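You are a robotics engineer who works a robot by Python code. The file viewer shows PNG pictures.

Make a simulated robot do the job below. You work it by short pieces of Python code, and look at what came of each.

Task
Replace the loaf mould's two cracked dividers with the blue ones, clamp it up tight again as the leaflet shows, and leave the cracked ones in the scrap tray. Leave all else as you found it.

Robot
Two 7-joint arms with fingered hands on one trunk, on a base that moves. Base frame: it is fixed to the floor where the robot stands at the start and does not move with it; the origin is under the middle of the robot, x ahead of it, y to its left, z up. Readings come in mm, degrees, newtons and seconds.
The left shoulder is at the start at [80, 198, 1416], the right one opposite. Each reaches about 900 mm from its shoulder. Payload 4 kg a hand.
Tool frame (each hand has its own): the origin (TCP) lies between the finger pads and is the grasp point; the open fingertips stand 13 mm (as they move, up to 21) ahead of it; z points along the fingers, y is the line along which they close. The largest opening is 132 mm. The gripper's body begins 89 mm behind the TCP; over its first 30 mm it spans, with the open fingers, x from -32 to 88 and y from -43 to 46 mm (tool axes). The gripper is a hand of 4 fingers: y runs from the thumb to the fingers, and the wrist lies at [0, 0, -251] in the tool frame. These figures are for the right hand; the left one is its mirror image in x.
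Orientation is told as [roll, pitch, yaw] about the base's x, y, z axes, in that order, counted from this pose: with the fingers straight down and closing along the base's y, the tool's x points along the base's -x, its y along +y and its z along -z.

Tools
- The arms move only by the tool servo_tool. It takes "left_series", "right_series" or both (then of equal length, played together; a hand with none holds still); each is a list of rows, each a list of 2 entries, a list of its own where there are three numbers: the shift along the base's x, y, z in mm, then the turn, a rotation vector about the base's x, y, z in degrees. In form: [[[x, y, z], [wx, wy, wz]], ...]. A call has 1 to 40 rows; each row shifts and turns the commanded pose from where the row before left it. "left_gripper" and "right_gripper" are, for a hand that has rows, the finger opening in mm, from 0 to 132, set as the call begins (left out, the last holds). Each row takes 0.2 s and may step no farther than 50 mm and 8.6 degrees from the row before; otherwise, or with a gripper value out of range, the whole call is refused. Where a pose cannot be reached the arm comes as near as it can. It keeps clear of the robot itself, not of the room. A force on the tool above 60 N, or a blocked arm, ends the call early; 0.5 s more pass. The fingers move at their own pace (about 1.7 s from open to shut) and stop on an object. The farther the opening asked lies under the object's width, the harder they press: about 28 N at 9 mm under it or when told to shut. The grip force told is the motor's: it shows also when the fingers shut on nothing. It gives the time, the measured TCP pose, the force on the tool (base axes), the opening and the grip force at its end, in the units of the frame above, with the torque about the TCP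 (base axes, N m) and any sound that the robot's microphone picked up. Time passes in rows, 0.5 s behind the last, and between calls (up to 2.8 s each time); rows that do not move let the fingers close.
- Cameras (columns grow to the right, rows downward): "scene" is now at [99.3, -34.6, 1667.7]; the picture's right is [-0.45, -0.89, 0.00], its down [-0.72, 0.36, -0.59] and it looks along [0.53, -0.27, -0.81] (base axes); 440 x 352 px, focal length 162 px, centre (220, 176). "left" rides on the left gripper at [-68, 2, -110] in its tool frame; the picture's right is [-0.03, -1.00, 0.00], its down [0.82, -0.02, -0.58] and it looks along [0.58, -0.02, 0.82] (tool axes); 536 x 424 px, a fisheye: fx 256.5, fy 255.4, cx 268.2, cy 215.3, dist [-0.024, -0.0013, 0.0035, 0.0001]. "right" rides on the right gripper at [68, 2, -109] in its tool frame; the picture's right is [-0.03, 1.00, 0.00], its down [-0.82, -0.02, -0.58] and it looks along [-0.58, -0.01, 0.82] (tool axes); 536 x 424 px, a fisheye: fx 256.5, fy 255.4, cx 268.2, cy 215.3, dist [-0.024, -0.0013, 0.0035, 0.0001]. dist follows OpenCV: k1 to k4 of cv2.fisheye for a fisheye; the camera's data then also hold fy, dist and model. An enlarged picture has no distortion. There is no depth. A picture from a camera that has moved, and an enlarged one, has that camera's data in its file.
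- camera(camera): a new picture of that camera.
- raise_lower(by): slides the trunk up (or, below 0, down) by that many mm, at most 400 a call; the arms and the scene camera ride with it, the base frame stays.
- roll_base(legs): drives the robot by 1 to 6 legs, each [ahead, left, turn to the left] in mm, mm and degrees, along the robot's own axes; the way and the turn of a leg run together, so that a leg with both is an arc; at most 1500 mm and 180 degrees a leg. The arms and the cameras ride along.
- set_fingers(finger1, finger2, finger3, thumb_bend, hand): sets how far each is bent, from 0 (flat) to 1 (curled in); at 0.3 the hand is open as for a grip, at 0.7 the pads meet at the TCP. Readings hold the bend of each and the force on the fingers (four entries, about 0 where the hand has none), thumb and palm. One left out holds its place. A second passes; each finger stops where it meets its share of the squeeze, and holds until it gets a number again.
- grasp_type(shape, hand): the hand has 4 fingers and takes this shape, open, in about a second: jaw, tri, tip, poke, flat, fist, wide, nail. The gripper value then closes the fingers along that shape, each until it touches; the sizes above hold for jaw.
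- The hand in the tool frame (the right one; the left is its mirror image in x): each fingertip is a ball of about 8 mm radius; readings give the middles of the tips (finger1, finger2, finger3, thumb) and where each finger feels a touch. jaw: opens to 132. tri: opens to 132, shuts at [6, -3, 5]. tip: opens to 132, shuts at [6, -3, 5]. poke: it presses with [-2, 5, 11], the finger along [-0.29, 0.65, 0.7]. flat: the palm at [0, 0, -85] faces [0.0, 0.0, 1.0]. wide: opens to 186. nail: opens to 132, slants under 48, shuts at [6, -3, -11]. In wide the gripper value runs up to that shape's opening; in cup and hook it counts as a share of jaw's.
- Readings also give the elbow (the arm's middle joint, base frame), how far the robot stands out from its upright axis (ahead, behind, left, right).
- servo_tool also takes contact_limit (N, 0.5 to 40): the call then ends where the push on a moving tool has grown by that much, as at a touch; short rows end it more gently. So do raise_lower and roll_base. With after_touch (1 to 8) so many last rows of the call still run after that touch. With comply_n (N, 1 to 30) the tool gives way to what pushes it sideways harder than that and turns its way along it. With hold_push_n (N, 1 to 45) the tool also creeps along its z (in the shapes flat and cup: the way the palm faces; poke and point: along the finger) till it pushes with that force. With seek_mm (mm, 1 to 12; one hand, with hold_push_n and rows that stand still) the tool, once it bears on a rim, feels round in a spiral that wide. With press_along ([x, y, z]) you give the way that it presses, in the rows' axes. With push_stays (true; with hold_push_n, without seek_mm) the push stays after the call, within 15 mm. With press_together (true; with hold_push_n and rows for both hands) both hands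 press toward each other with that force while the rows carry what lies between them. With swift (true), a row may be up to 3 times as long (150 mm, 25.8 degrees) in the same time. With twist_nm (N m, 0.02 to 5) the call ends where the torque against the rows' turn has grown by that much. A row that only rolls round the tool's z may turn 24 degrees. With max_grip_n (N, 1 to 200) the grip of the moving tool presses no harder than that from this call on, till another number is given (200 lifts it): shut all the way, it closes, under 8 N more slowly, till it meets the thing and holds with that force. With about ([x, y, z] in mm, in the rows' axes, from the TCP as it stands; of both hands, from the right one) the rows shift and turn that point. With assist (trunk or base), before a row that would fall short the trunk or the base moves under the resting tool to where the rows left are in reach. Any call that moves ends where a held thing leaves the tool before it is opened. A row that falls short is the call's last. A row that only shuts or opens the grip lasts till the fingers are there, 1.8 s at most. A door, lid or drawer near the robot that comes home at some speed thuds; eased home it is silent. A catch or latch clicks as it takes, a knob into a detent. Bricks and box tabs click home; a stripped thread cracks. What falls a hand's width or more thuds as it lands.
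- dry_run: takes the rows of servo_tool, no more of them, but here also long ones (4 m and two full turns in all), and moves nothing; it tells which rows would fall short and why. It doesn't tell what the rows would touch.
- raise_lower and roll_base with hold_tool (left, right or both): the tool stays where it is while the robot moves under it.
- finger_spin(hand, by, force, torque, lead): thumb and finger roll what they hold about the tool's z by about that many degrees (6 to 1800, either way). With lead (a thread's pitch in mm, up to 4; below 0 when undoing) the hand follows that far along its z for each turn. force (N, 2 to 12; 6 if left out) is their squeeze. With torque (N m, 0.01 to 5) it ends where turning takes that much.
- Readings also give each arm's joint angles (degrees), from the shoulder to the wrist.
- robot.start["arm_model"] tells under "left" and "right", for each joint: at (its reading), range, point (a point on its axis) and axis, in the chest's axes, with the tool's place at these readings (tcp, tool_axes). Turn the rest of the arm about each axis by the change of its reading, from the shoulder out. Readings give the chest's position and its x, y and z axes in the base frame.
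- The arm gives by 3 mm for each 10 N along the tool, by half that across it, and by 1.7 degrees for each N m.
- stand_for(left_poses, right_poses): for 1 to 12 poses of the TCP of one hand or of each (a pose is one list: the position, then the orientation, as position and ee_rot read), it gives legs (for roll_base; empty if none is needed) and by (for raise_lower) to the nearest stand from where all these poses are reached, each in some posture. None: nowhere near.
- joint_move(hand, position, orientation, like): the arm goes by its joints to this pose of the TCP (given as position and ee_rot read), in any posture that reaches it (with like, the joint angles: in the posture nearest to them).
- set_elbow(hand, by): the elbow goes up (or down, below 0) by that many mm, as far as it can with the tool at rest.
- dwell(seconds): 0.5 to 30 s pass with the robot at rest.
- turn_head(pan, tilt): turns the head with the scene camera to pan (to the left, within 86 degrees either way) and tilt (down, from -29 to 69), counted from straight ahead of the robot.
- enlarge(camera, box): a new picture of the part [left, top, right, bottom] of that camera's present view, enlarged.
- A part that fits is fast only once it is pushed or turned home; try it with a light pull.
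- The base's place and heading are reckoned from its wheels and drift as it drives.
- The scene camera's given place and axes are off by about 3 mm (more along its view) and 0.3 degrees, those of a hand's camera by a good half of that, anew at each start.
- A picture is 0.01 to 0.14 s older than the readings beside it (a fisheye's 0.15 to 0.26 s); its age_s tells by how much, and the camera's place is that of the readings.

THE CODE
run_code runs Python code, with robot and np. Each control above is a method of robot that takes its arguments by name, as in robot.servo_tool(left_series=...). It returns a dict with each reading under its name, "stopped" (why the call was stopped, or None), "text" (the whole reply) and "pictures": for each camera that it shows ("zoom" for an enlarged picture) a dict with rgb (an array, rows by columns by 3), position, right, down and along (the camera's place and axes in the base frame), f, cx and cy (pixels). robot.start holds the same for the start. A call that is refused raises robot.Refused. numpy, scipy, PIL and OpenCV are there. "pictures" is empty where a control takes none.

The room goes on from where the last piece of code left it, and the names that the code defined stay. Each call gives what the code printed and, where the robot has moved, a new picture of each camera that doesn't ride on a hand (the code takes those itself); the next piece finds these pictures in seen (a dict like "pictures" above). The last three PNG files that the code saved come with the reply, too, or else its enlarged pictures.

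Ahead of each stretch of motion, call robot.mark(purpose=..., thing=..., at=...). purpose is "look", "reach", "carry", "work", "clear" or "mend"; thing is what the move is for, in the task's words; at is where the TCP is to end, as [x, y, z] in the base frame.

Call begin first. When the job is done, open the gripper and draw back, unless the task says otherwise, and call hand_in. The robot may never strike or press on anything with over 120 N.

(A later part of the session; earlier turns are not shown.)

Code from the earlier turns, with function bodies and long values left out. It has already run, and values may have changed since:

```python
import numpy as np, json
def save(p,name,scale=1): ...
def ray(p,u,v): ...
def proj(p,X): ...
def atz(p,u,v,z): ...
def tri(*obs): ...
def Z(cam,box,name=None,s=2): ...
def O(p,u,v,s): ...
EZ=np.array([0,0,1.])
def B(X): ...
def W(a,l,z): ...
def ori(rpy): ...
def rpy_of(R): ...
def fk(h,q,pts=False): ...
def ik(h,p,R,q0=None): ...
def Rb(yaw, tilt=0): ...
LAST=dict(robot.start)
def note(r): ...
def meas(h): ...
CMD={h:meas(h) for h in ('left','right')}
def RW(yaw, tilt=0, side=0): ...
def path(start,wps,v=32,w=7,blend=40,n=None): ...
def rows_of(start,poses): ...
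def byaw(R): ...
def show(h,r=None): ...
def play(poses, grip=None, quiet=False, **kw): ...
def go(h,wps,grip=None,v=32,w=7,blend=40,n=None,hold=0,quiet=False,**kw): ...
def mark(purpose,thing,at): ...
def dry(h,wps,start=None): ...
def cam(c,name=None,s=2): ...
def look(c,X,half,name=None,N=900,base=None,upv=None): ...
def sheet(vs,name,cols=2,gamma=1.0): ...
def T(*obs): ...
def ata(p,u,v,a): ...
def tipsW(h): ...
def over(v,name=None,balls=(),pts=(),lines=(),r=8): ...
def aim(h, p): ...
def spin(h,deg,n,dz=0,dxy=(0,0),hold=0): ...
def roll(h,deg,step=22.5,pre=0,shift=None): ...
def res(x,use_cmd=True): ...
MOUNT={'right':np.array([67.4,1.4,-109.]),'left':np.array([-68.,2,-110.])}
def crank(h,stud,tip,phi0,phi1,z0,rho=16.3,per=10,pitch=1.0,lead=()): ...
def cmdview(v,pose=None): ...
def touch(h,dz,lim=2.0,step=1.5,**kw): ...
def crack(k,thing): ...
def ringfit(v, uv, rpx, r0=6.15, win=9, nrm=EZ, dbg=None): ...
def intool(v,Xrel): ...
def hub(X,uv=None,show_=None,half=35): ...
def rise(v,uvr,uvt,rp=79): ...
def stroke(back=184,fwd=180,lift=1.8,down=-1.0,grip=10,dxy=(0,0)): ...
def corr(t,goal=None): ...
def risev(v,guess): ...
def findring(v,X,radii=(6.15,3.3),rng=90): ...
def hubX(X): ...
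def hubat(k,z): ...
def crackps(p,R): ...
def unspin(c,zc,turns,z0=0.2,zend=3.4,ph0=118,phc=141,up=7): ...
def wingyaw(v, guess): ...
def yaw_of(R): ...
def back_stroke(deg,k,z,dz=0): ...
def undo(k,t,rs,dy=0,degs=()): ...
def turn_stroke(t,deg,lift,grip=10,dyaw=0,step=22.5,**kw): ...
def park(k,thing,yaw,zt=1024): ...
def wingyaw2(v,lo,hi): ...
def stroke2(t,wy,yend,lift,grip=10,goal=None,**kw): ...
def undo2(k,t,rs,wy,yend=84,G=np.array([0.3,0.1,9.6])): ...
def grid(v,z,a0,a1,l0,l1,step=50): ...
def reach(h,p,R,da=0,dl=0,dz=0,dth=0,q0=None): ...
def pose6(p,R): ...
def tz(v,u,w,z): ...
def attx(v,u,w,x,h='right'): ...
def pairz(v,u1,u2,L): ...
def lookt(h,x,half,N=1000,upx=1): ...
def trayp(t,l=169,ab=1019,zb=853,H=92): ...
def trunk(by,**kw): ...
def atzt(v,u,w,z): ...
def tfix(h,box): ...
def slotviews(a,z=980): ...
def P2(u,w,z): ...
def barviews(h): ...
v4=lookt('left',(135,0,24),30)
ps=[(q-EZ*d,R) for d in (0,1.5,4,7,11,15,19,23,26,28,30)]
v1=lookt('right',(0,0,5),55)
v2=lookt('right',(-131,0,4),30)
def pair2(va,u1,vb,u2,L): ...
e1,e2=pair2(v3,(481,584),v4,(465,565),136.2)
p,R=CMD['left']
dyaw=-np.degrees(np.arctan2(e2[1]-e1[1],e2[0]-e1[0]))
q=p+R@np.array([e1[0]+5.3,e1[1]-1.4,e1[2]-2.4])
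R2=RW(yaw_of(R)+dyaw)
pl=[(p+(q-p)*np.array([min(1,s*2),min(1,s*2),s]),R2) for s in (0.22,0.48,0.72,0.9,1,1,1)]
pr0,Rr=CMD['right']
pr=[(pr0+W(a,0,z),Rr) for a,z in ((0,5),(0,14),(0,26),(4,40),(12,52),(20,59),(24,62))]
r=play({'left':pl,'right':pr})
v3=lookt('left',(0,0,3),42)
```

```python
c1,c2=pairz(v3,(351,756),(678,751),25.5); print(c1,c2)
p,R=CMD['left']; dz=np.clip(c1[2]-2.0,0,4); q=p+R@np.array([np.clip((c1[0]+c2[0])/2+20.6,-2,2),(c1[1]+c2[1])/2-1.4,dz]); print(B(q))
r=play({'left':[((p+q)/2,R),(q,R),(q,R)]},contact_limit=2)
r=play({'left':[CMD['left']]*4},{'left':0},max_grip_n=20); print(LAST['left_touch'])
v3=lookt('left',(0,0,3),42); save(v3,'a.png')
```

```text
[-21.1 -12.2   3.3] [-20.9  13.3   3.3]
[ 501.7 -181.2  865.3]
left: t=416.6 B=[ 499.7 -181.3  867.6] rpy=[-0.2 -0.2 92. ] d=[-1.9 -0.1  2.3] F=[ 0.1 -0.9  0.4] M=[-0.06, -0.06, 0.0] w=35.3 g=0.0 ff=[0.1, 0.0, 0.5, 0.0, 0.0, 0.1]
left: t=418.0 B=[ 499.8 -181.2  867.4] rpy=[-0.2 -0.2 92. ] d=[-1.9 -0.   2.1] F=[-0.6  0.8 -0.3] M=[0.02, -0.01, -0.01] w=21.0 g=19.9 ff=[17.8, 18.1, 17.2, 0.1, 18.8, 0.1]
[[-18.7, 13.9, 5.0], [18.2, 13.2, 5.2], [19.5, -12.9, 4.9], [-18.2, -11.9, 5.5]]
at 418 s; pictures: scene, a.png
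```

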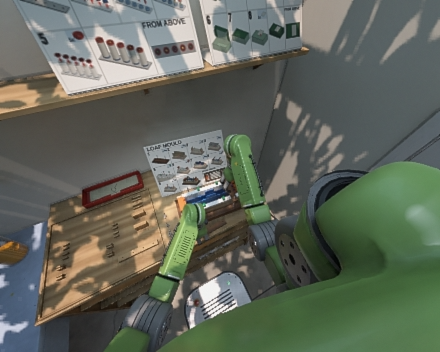

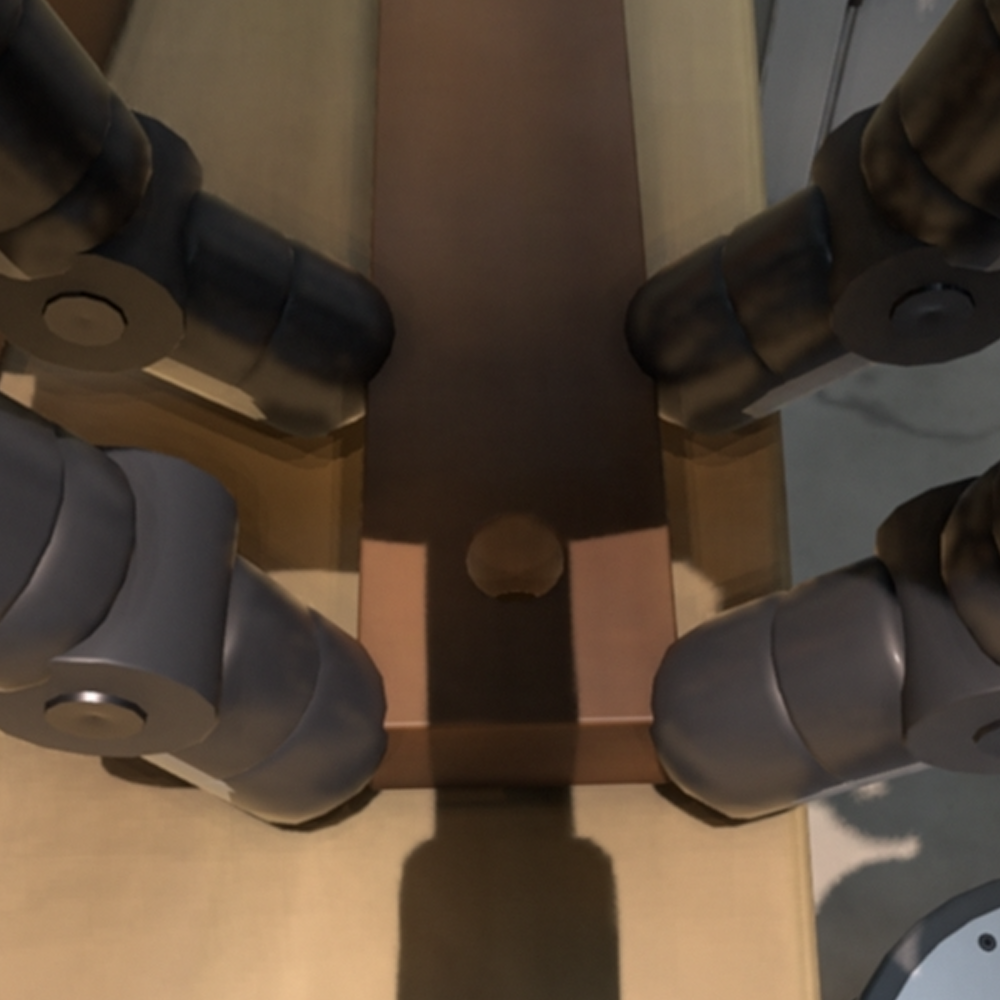

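```python
mark('carry','left clamp bar',W(575.9,-200.9,982))
va=lookt('left',(131,0,4),25,N=600)
p,R=CMD['left']; r=play({'left':[(p+EZ*d,R) for d in (2,6,12,18)]})
vb_=lookt('left',(131,0,4),25,N=600); vc_=lookt('left',(0,0,3),42,N=600); sheet([va,vb_,vc_],'a.png',3,0.8); print(LAST['left_touch'])
p,R=CMD['left']; b=B(p)
HL=(W(577.5,-182.5,1015),RW(174.8))
pl=path(CMD['left'],[(W(b[0]-2,b[1],1024),RW(96)),(W(540,-180,1026),RW(137)),(W(577,-182.5,1021),RW(172)),HL],v=30,w=7.5,blend=14); pl+=[pl[-1]]*3
for x in pl: print(np.round(B(x[0])),round(yaw_of(x[1])),np.round(B(x[0]+x[1]@np.array([146,0,17.]))))
print(robot.dry_run(left_series=rows_of(CMD['left'],pl))['text'][:200])
```

```text
left: t=419.1 B=[ 501.  -181.9  886.9] rpy=[-0.3 -0.2 91.9] d=[-0.7 -0.7  3.6] F=[-0.3  0.4  0.4] M=[-0.0, 0.01, 0.0] w=21.0 g=19.8 ff=[17.8, 18.1, 17.1, 0.1, 18.9, 0.0]
[[-19.1, 14.1, 3.8], [17.9, 12.5, 5.6], [18.5, -13.7, 5.1], [-17.6, -12.2, 6.0]]
[ 502. -181.  895.] 93 [ 508. -327.  878.]
[ 501. -181.  918.] 93 [ 509. -327.  901.]
[ 501. -181.  948.] 94 [ 511. -327.  931.]
[ 500. -181.  978.] 95 [ 512. -327.  961.]
[ 500. -181. 1008.] 96 [ 514. -326.  991.]
[ 505. -181. 1022.] 101 [ 533. -324. 1005.]
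[ 512. -181. 1025.] 108 [ 558. -319. 1008.]
[ 519. -181. 1025.] 116 [ 583. -312. 1008.]
[ 527. -180. 1025.] 123 [ 607. -302. 1008.]
[ 534. -180. 1025.] 131 [ 629. -291. 1008.]
[ 541. -180. 1025.] 138 [ 650. -277. 1008.]
[ 549. -181. 1025.] 146 [ 670. -263. 1008.]
[ 557. -181. 1024.] 153 [ 688. -247. 1007.]
[ 565. -182. 1023.] 161 [ 703. -230. 1006.]
[ 573. -182. 1022.] 168 [ 715. -213. 1005.]
[ 577. -182. 1020.] 172 [ 721. -202. 1003.]
[ 577. -182. 1015.] 175 [ 723. -196.  998.]
[ 577. -182. 1015.] 175 [ 723. -196.  998.]
[ 577. -182. 1015.] 175 [ 723. -196.  998.]
[ 577. -182. 1015.] 175 [ 723. -196.  998.]
every row is in reach
left fingertips at the last pose, as now bent (base frame): [[430.0, -406.0, 1013.0], [462.0, -422.0, 1012.0], [480.0, -391.0, 1012.0], [448.0, -374.0, 1012.0]]
at 419 s; pictures: scene, a.png
```

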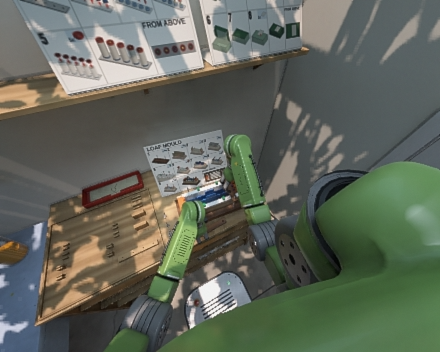

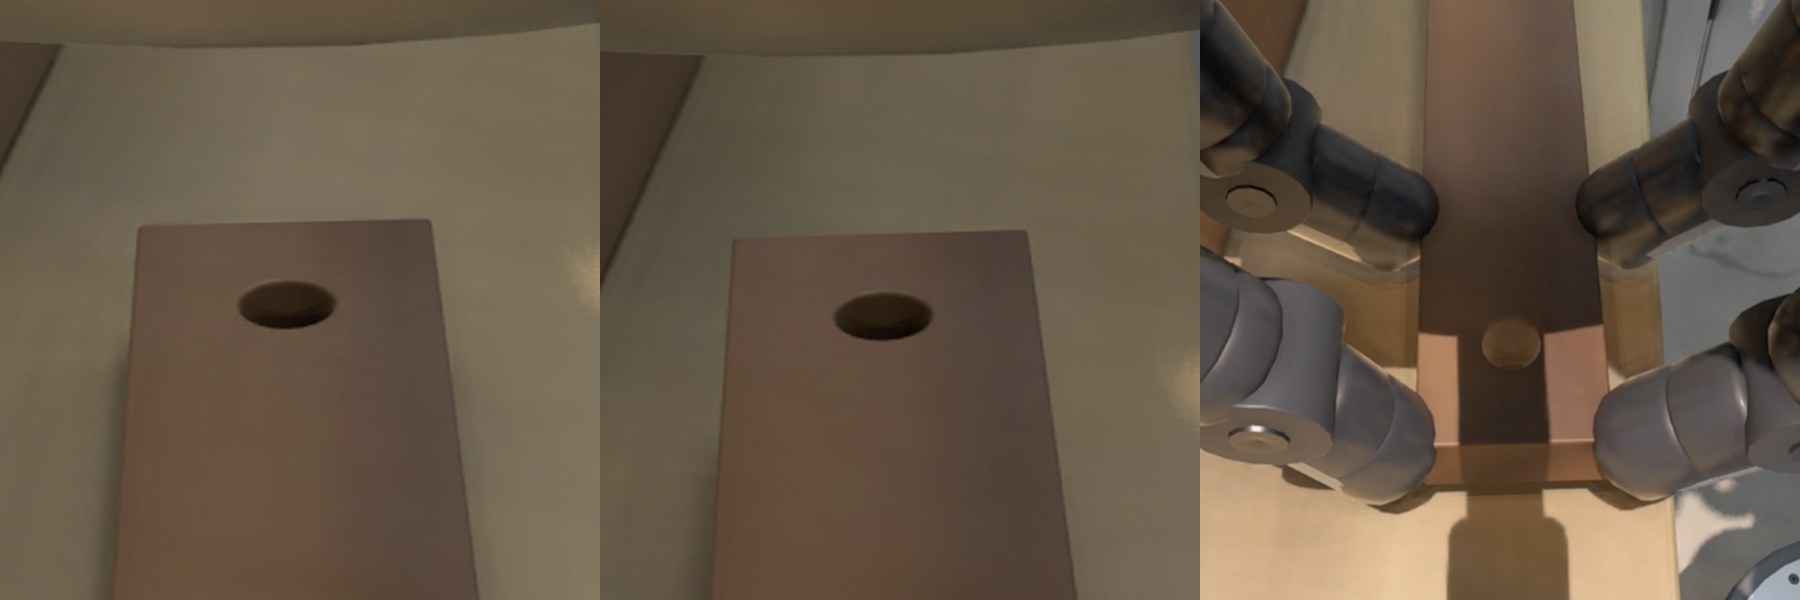

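```python
r=play({'left':pl}); print(r['left_joint angles'])
v1=lookt('left',(-5,-10,15),28); v2=lookt('left',(131,-10,15),28); sheet([v1,v2],'a.png',2,0.8)
v3=look('right',W(640,-200,995),90,N=1000); v4=look('scene',W(640,-200,995),100,N=1000); sheet([v3,v4],'b.png',2,0.8)
```

```text
left: t=423.2 B=[ 576.2 -182.5 1016. ] rpy=[ -0.5  -0.3 174.9] d=[-1.3  0.   1. ] F=[-0.5 -0.2 -0.2] M=[0.01, 0.05, 0.02] w=21.0 g=19.8 ff=[17.9, 18.0, 17.2, 0.1, 18.7, 0.1]
[-35.3, 0.3, 45.9, 68.3, 115.2, 153.4, 55.8]
at 423 s; pictures: scene, a.png, b.png
```

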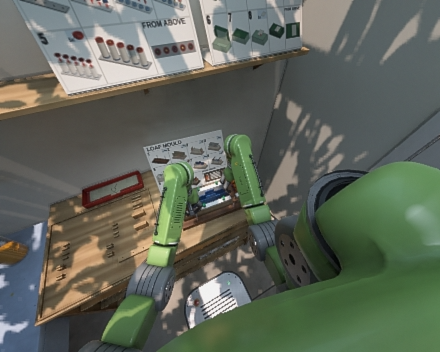

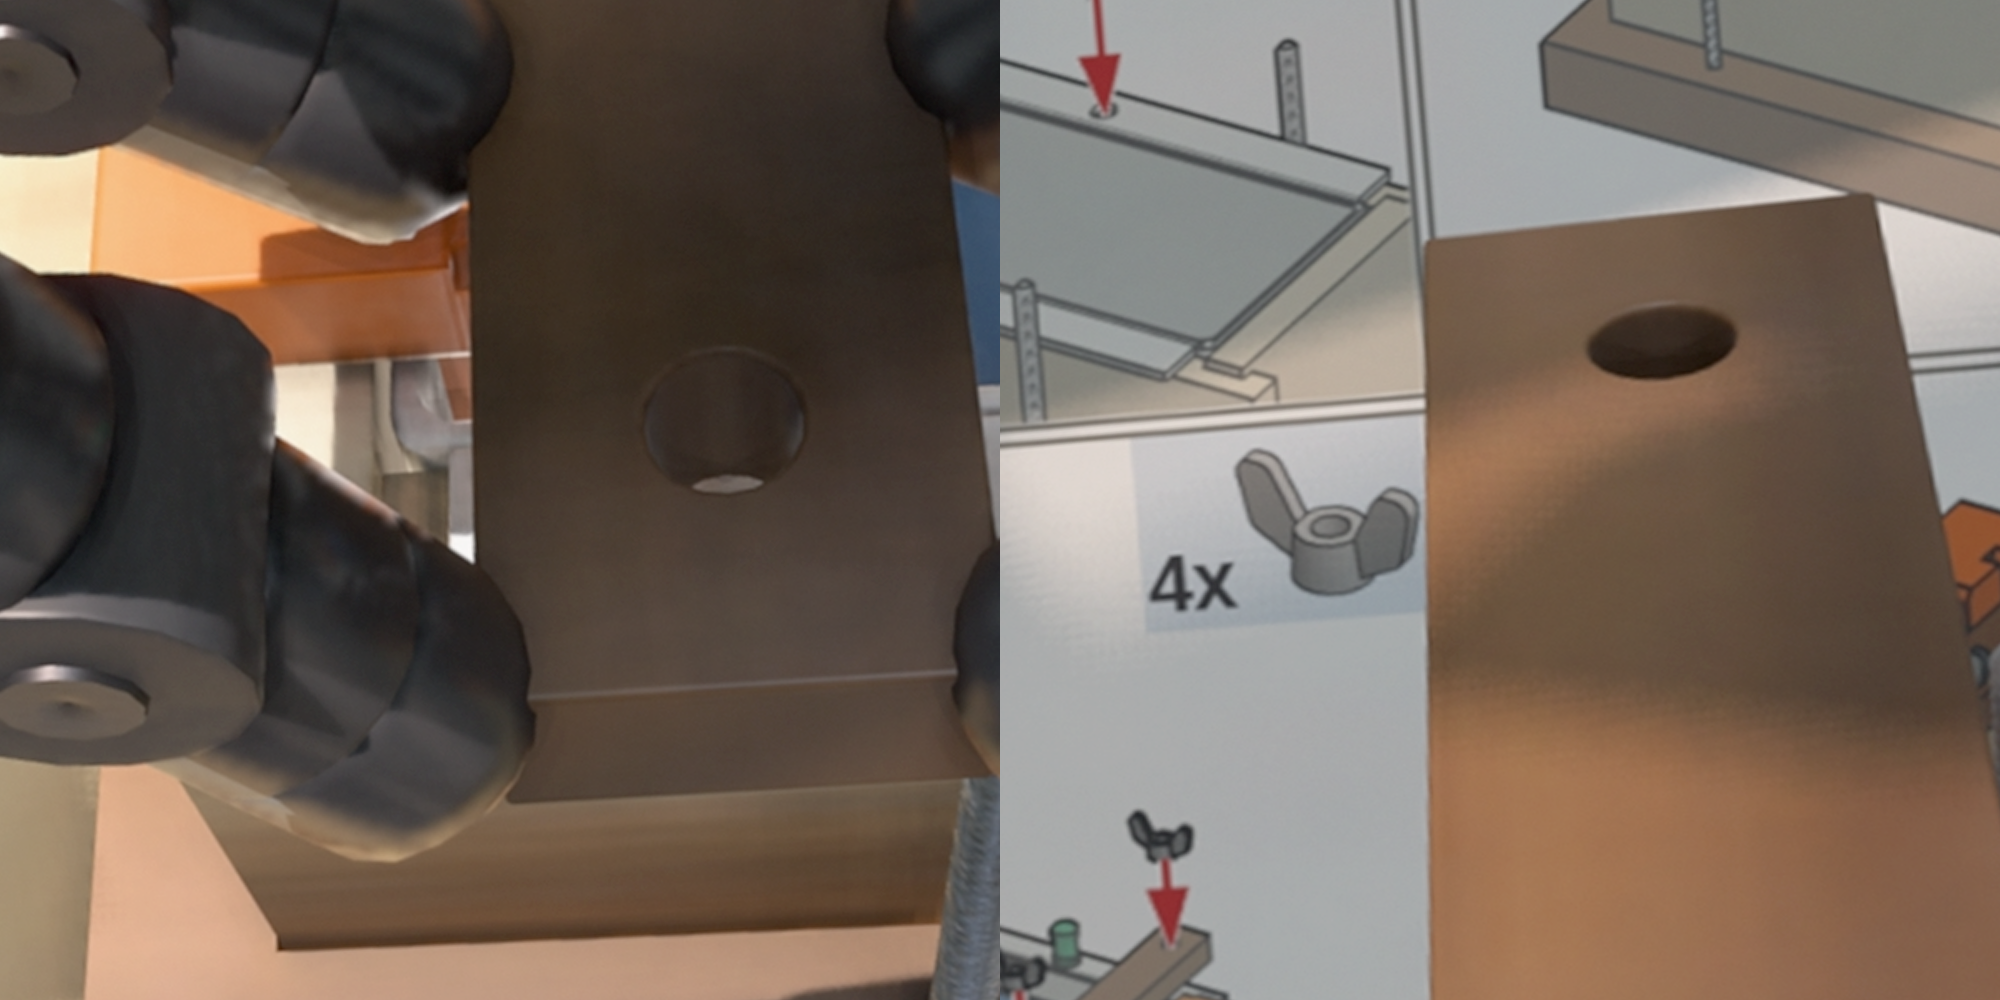

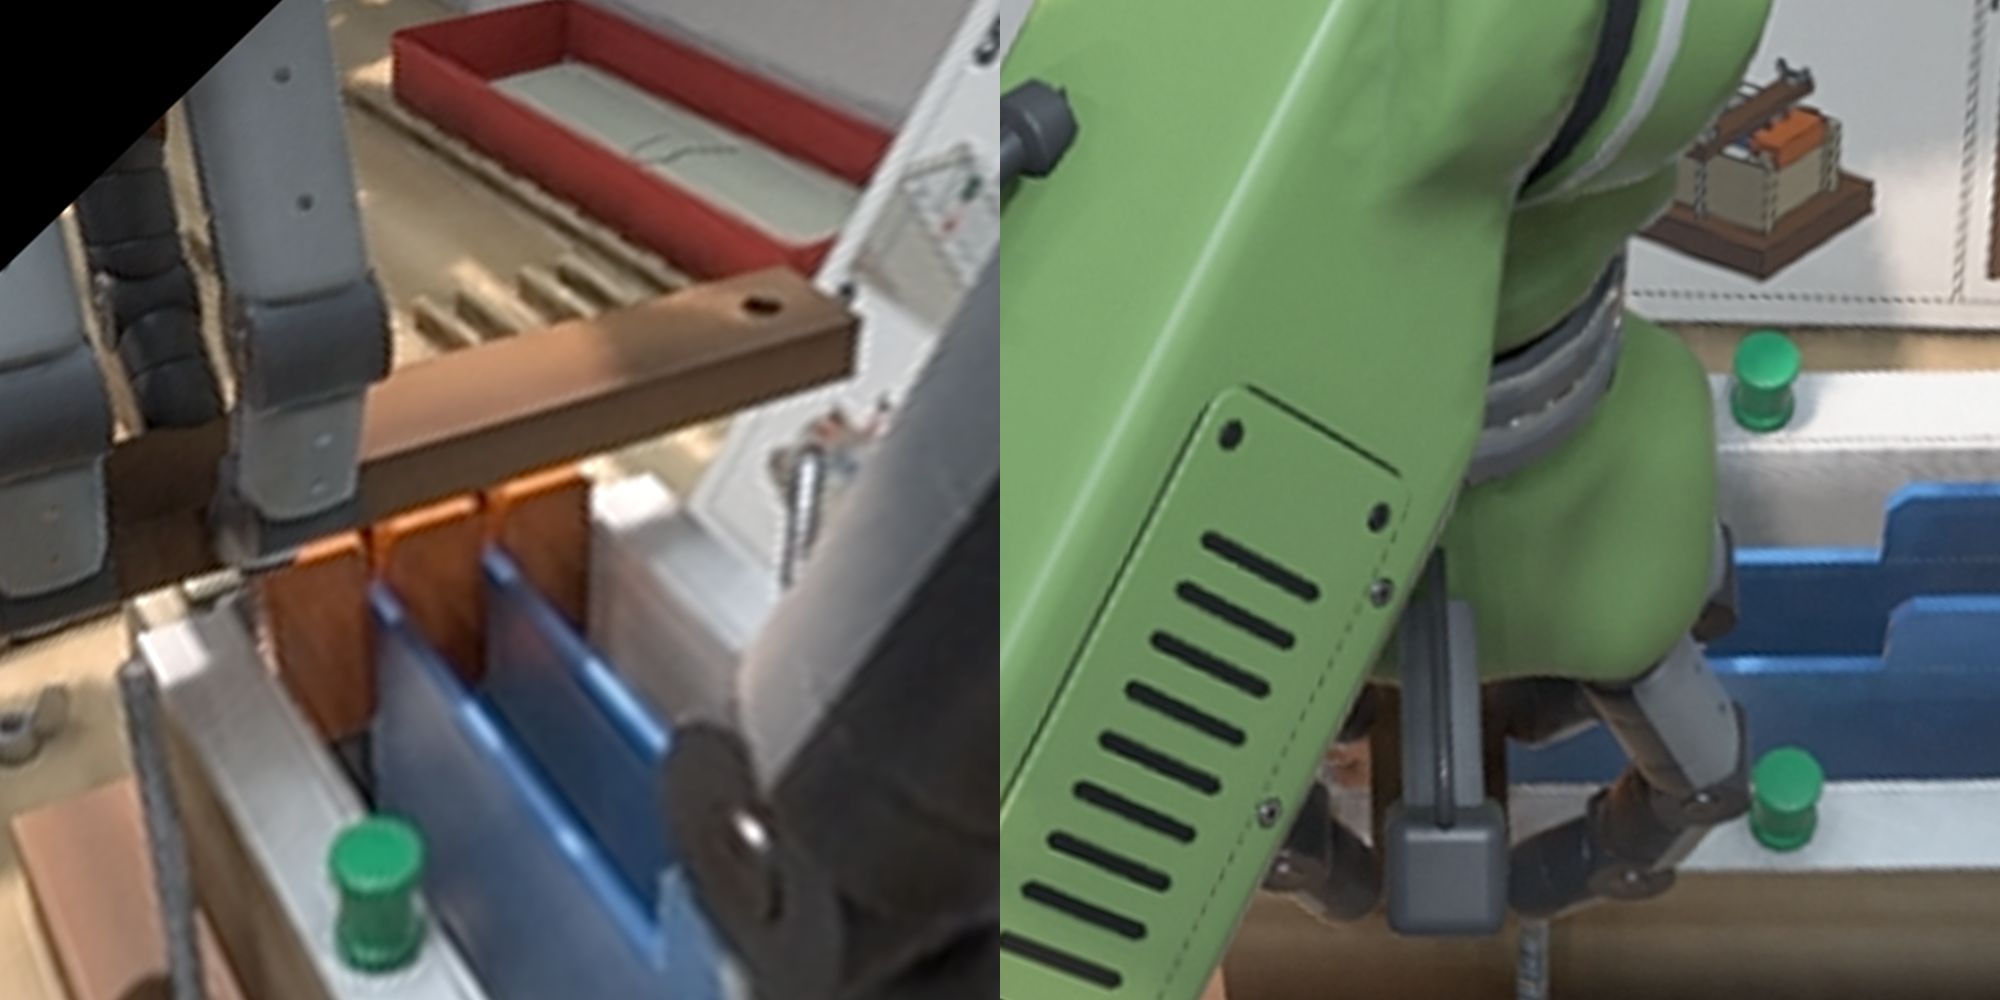

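```python
v5=lookt('left',(-10,15,50),50); v6=lookt('left',(131,14,20),28); sheet([v5,v6],'a.png',2,0.7)
v7=look('right',W(572,-196,995),28,N=1000); v8=look('right',W(706,-208,1000),28,N=1000); sheet([v7,v8],'b.png',2,0.7)
```

```text
at 423 s; pictures: a.png, b.png
```

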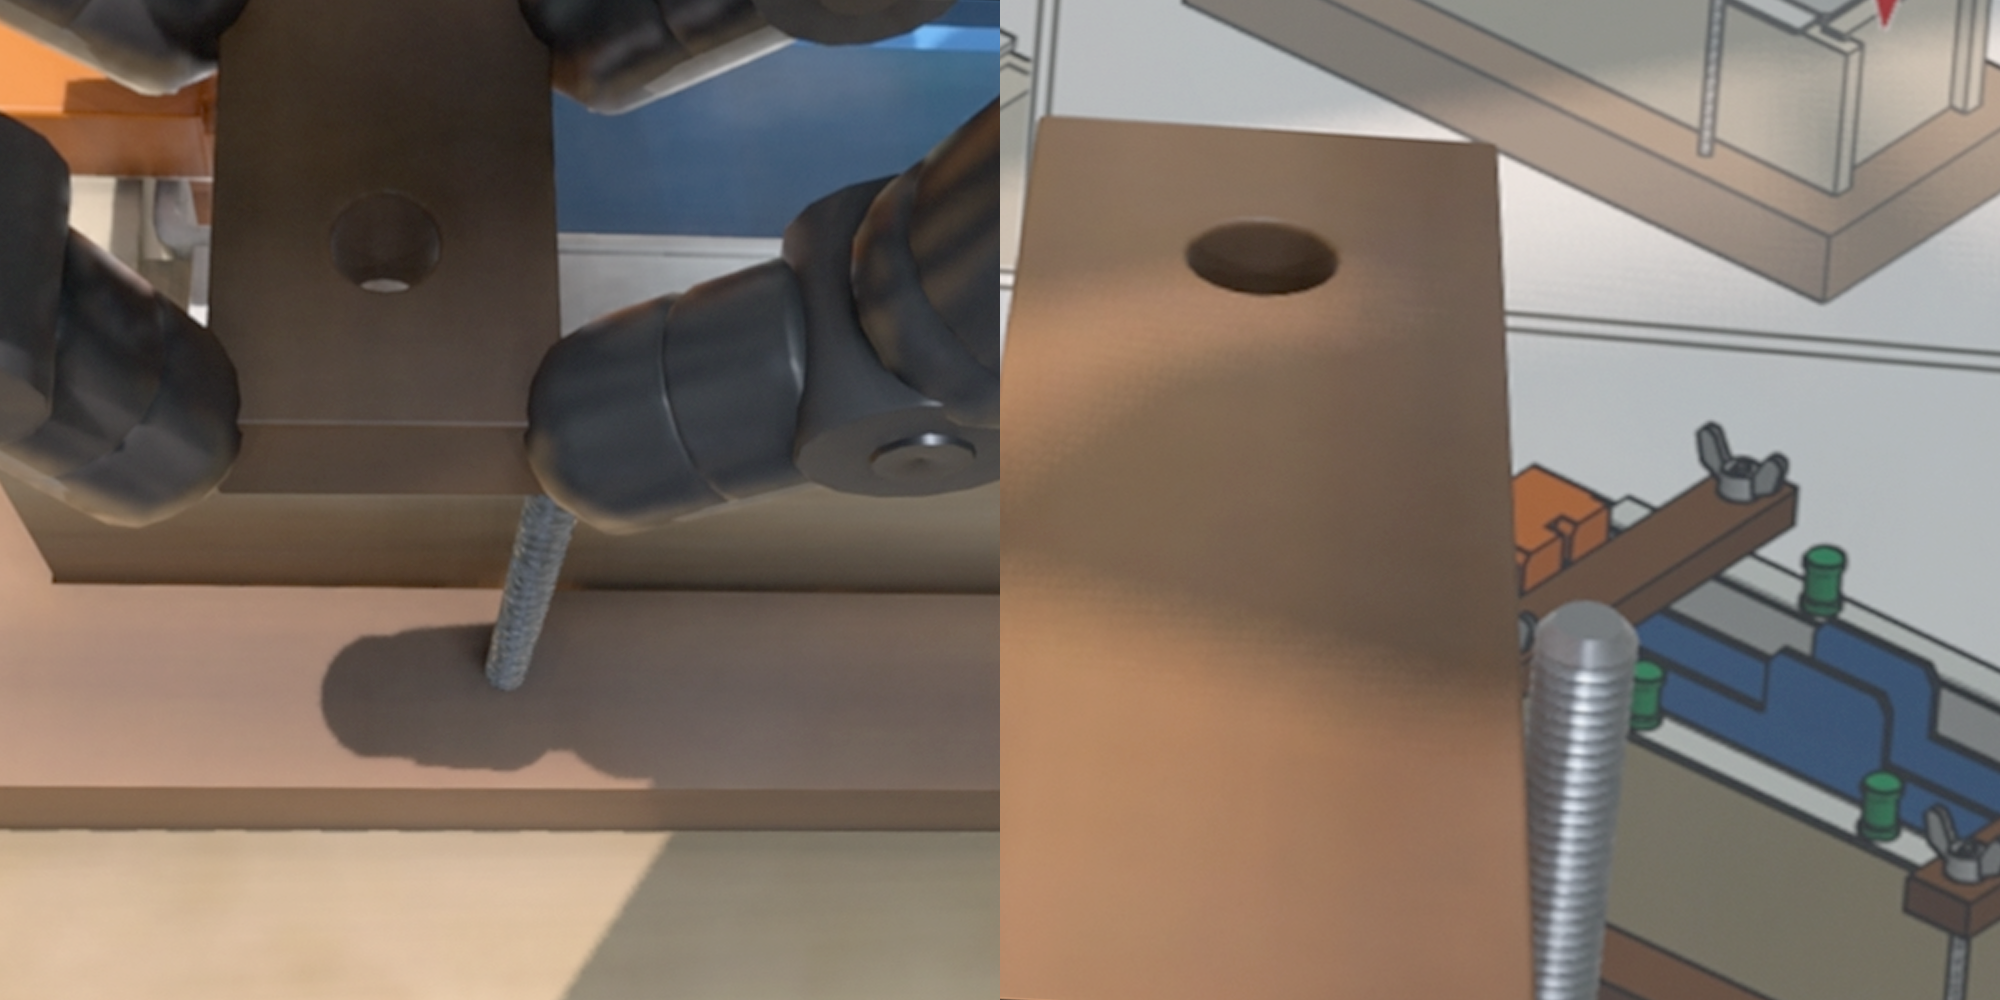

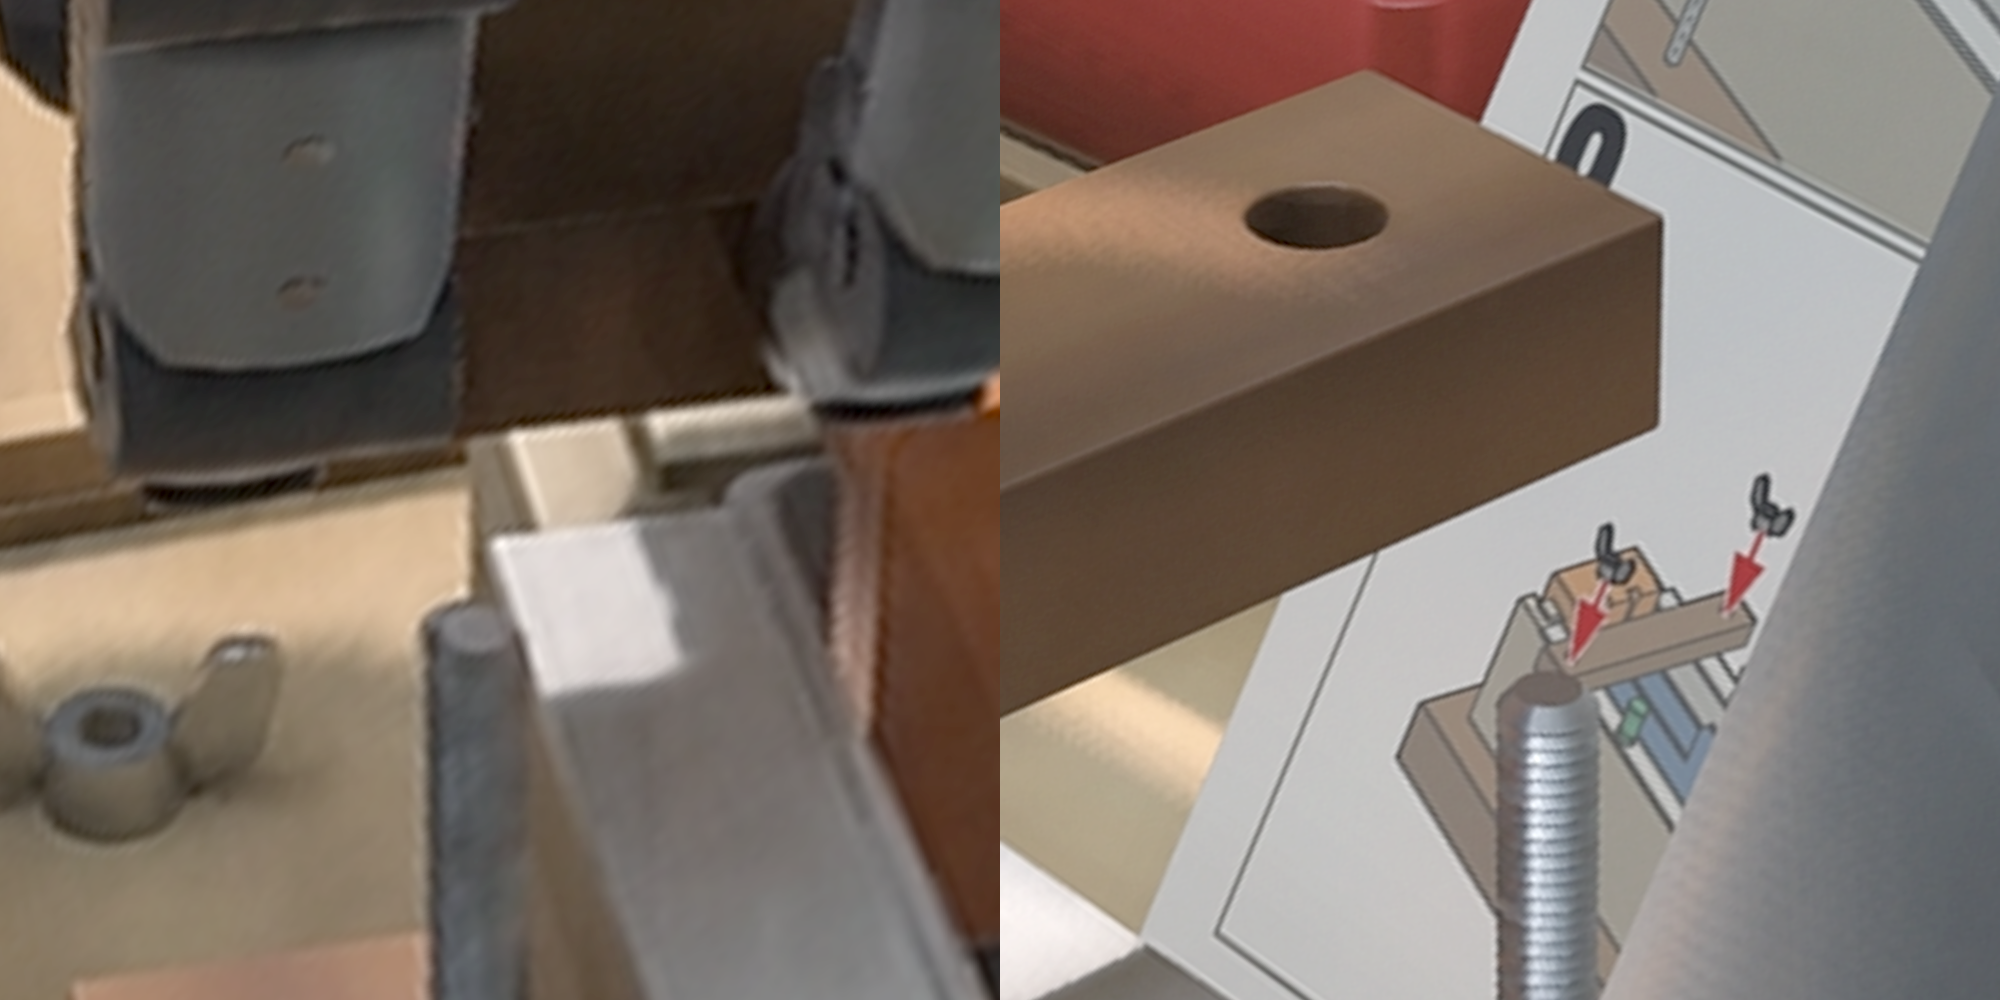

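```python
FH,e1=tri((v6,262,258),(v8,316,217)); FS,e2=tri((v6,588,621),(v8,548,690)); print(B(FH),e1,B(FS),e2,B(FS-FH))
NS,e3=tri((v7,472,632),(v5,548,500)); 
# near stud: right-camera ray at the tip's height
NS=atz(v7,472,632,FS[2]); print('NS',B(NS),np.linalg.norm(NS-FS))
for z in (876,):
    X,tt=tz(v5,505,673,z); print('foot',B(X),tt)
X,tt=tz(v5,386,241,FH[2]); print('near hole',B(X),tt,np.linalg.norm(X-FH)); NH=X
print('far hole tool',intool(v6,FH-v6['position']),'far stud tool',intool(v6,FS-v6['position']))
print('shaft',attx(v5,548,505,-6,'left'),attx(v5,508,660,-6,'left'))
print(B(NS-NH))
```

```text
[ 705.6 -193.6 1011.5] [1.2, 1.2] [ 703.9 -213.2  989.3] [1.1, 1.1] [ -1.7 -19.6 -22.2]
NS [ 569.1 -200.1  989.3] 135.46353839333136
foot [ 569.  -203.9  876. ] [ -3.6  23.1 138.6]
near hole [ 569.5 -184.6 1011.5] [-5.5  2.7  3.2] 136.48011346606185
far hole tool [131.   -0.5   2.5] far stud tool [131.1  19.4  24.6]
shaft [-6.  20.9 58.2] [ -6.   22.1 121.8]
[ -0.4 -15.5 -22.2]
at 423 s; pictures: none, as the robot has not moved
```

```python
p,R=CMD['left']; q=p+R@np.array([0.0,17.3,0])-EZ*5; R2=RW(174.8-0.95)
ps=[(p+(q-p)*np.array([s,s,s*s]),R2) for s in (0.3,0.65,0.9,1,1,1)]
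r=play({'left':ps})
v5=lookt('left',(-10,0,50),50); v8=look('right',W(705,-213,997),28,N=1000); v6=lookt('left',(131,0,10),28); sheet([v5,v8],'a.png',2,0.7)
v7=look('right',W(572,-200,995),28,N=1000); sheet([v6,v7],'b.png',2,0.7)
```

```text
left: t=424.5 B=[ 575.4 -200.8 1012.6] rpy=[ -0.4  -0.2 173.7] d=[-0.5 -1.1  2.6] F=[ 0.   0.2 -0.5] M=[0.0, 0.02, 0.03] w=21.0 g=20.0 ff=[17.9, 18.0, 17.2, 0.0, 18.8, 0.1]
at 425 s; pictures: scene, a.png, b.png
```

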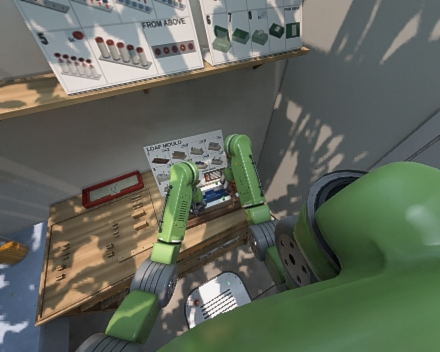

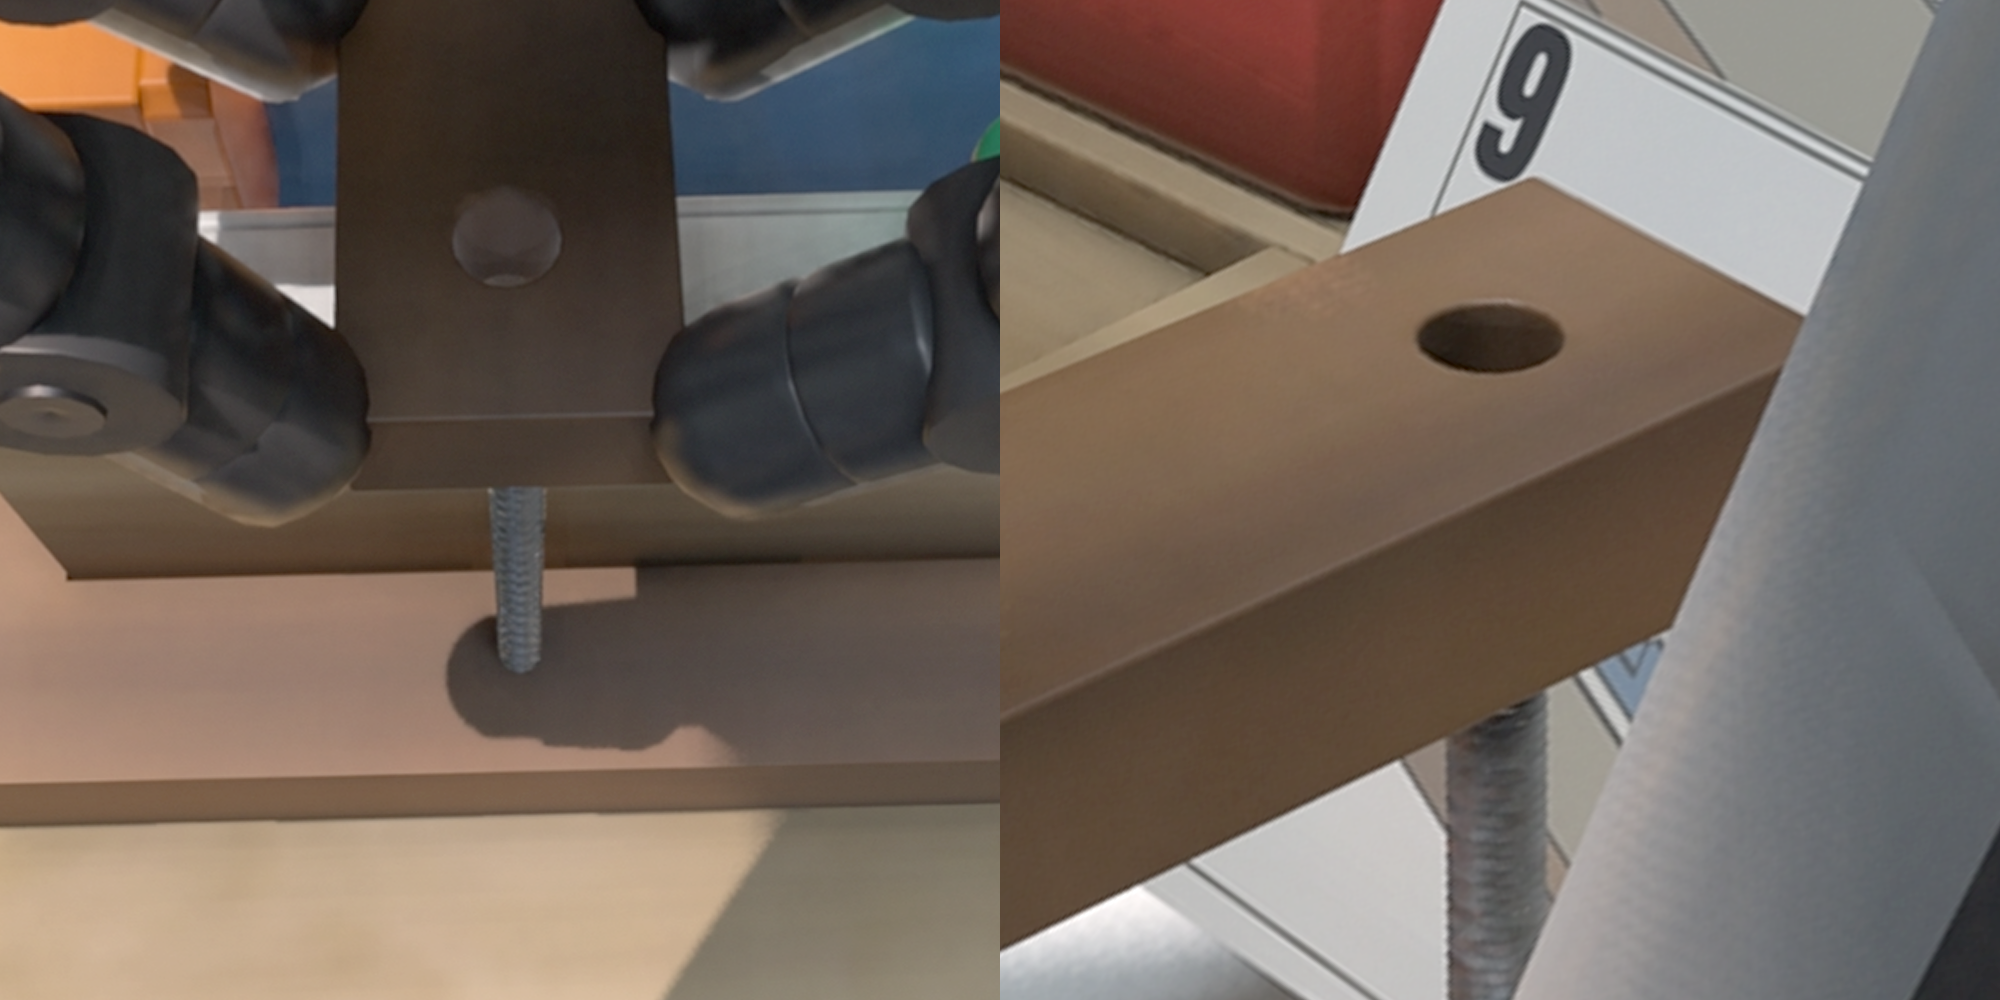

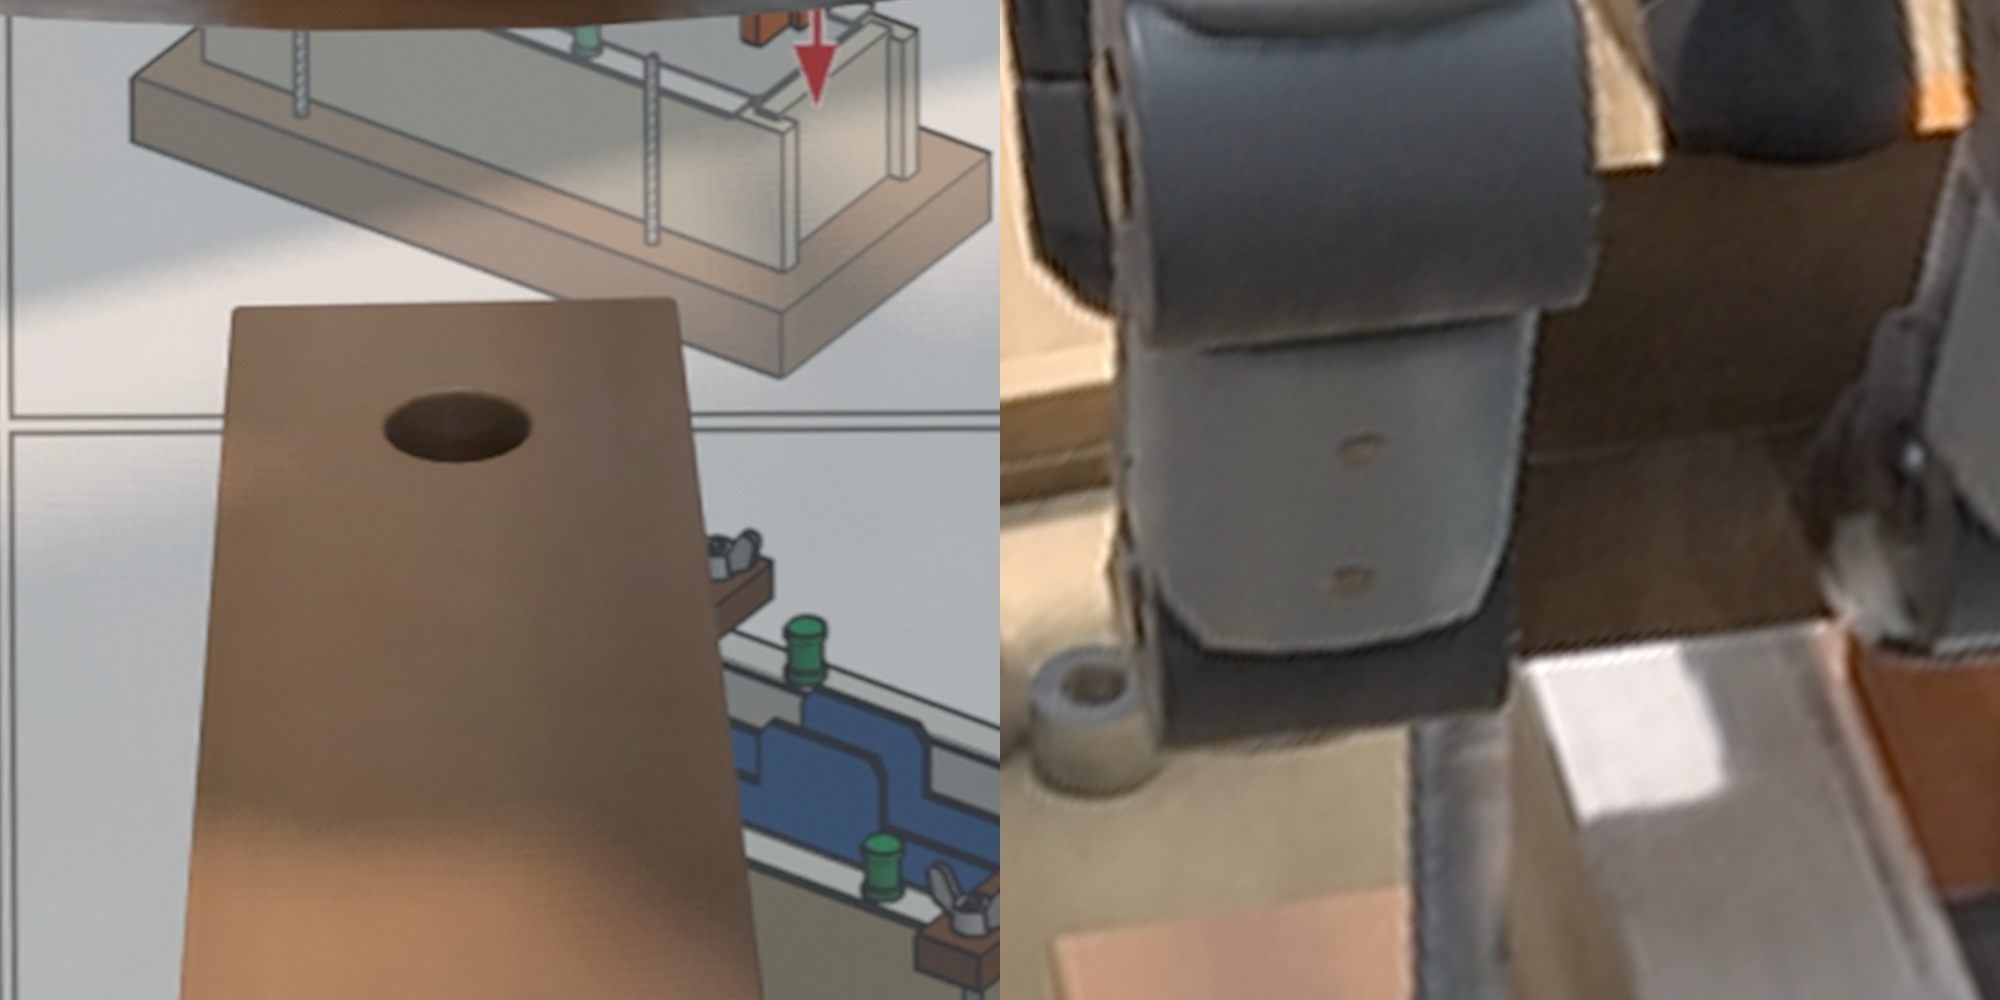

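```python
p,R=CMD['left']; q=p+R@np.array([0.2,0.3,0])
ps=[(q-EZ*d,R) for d in (2,4.5,7,10,14,18,22,26,28.5,31,33)]
r=play({'left':ps},contact_limit=2.5)
v1=lookt('left',(0,0,5),55); v2=lookt('left',(131,0,4),30); sheet([v1,v2],'a.png',2,0.8)
```

```text
left: t=427.2 B=[ 576.  -201.9  984.6] rpy=[ -0.3  -0.3 173.7] d=[0. 0. 0.] F=[ 1.2 -0.1 -1.7] M=[-0.02, 0.04, 0.0] w=20.9 g=20.5 ff=[18.1, 18.9, 17.9, 0.0, 18.9, 0.1] STOP:stopped in row 11 (left hand): the force on the tool changed by as much as was asked; the commanded pose now lies on the row's line, as far along as the tool got
at 427 s; pictures: scene, a.png
```

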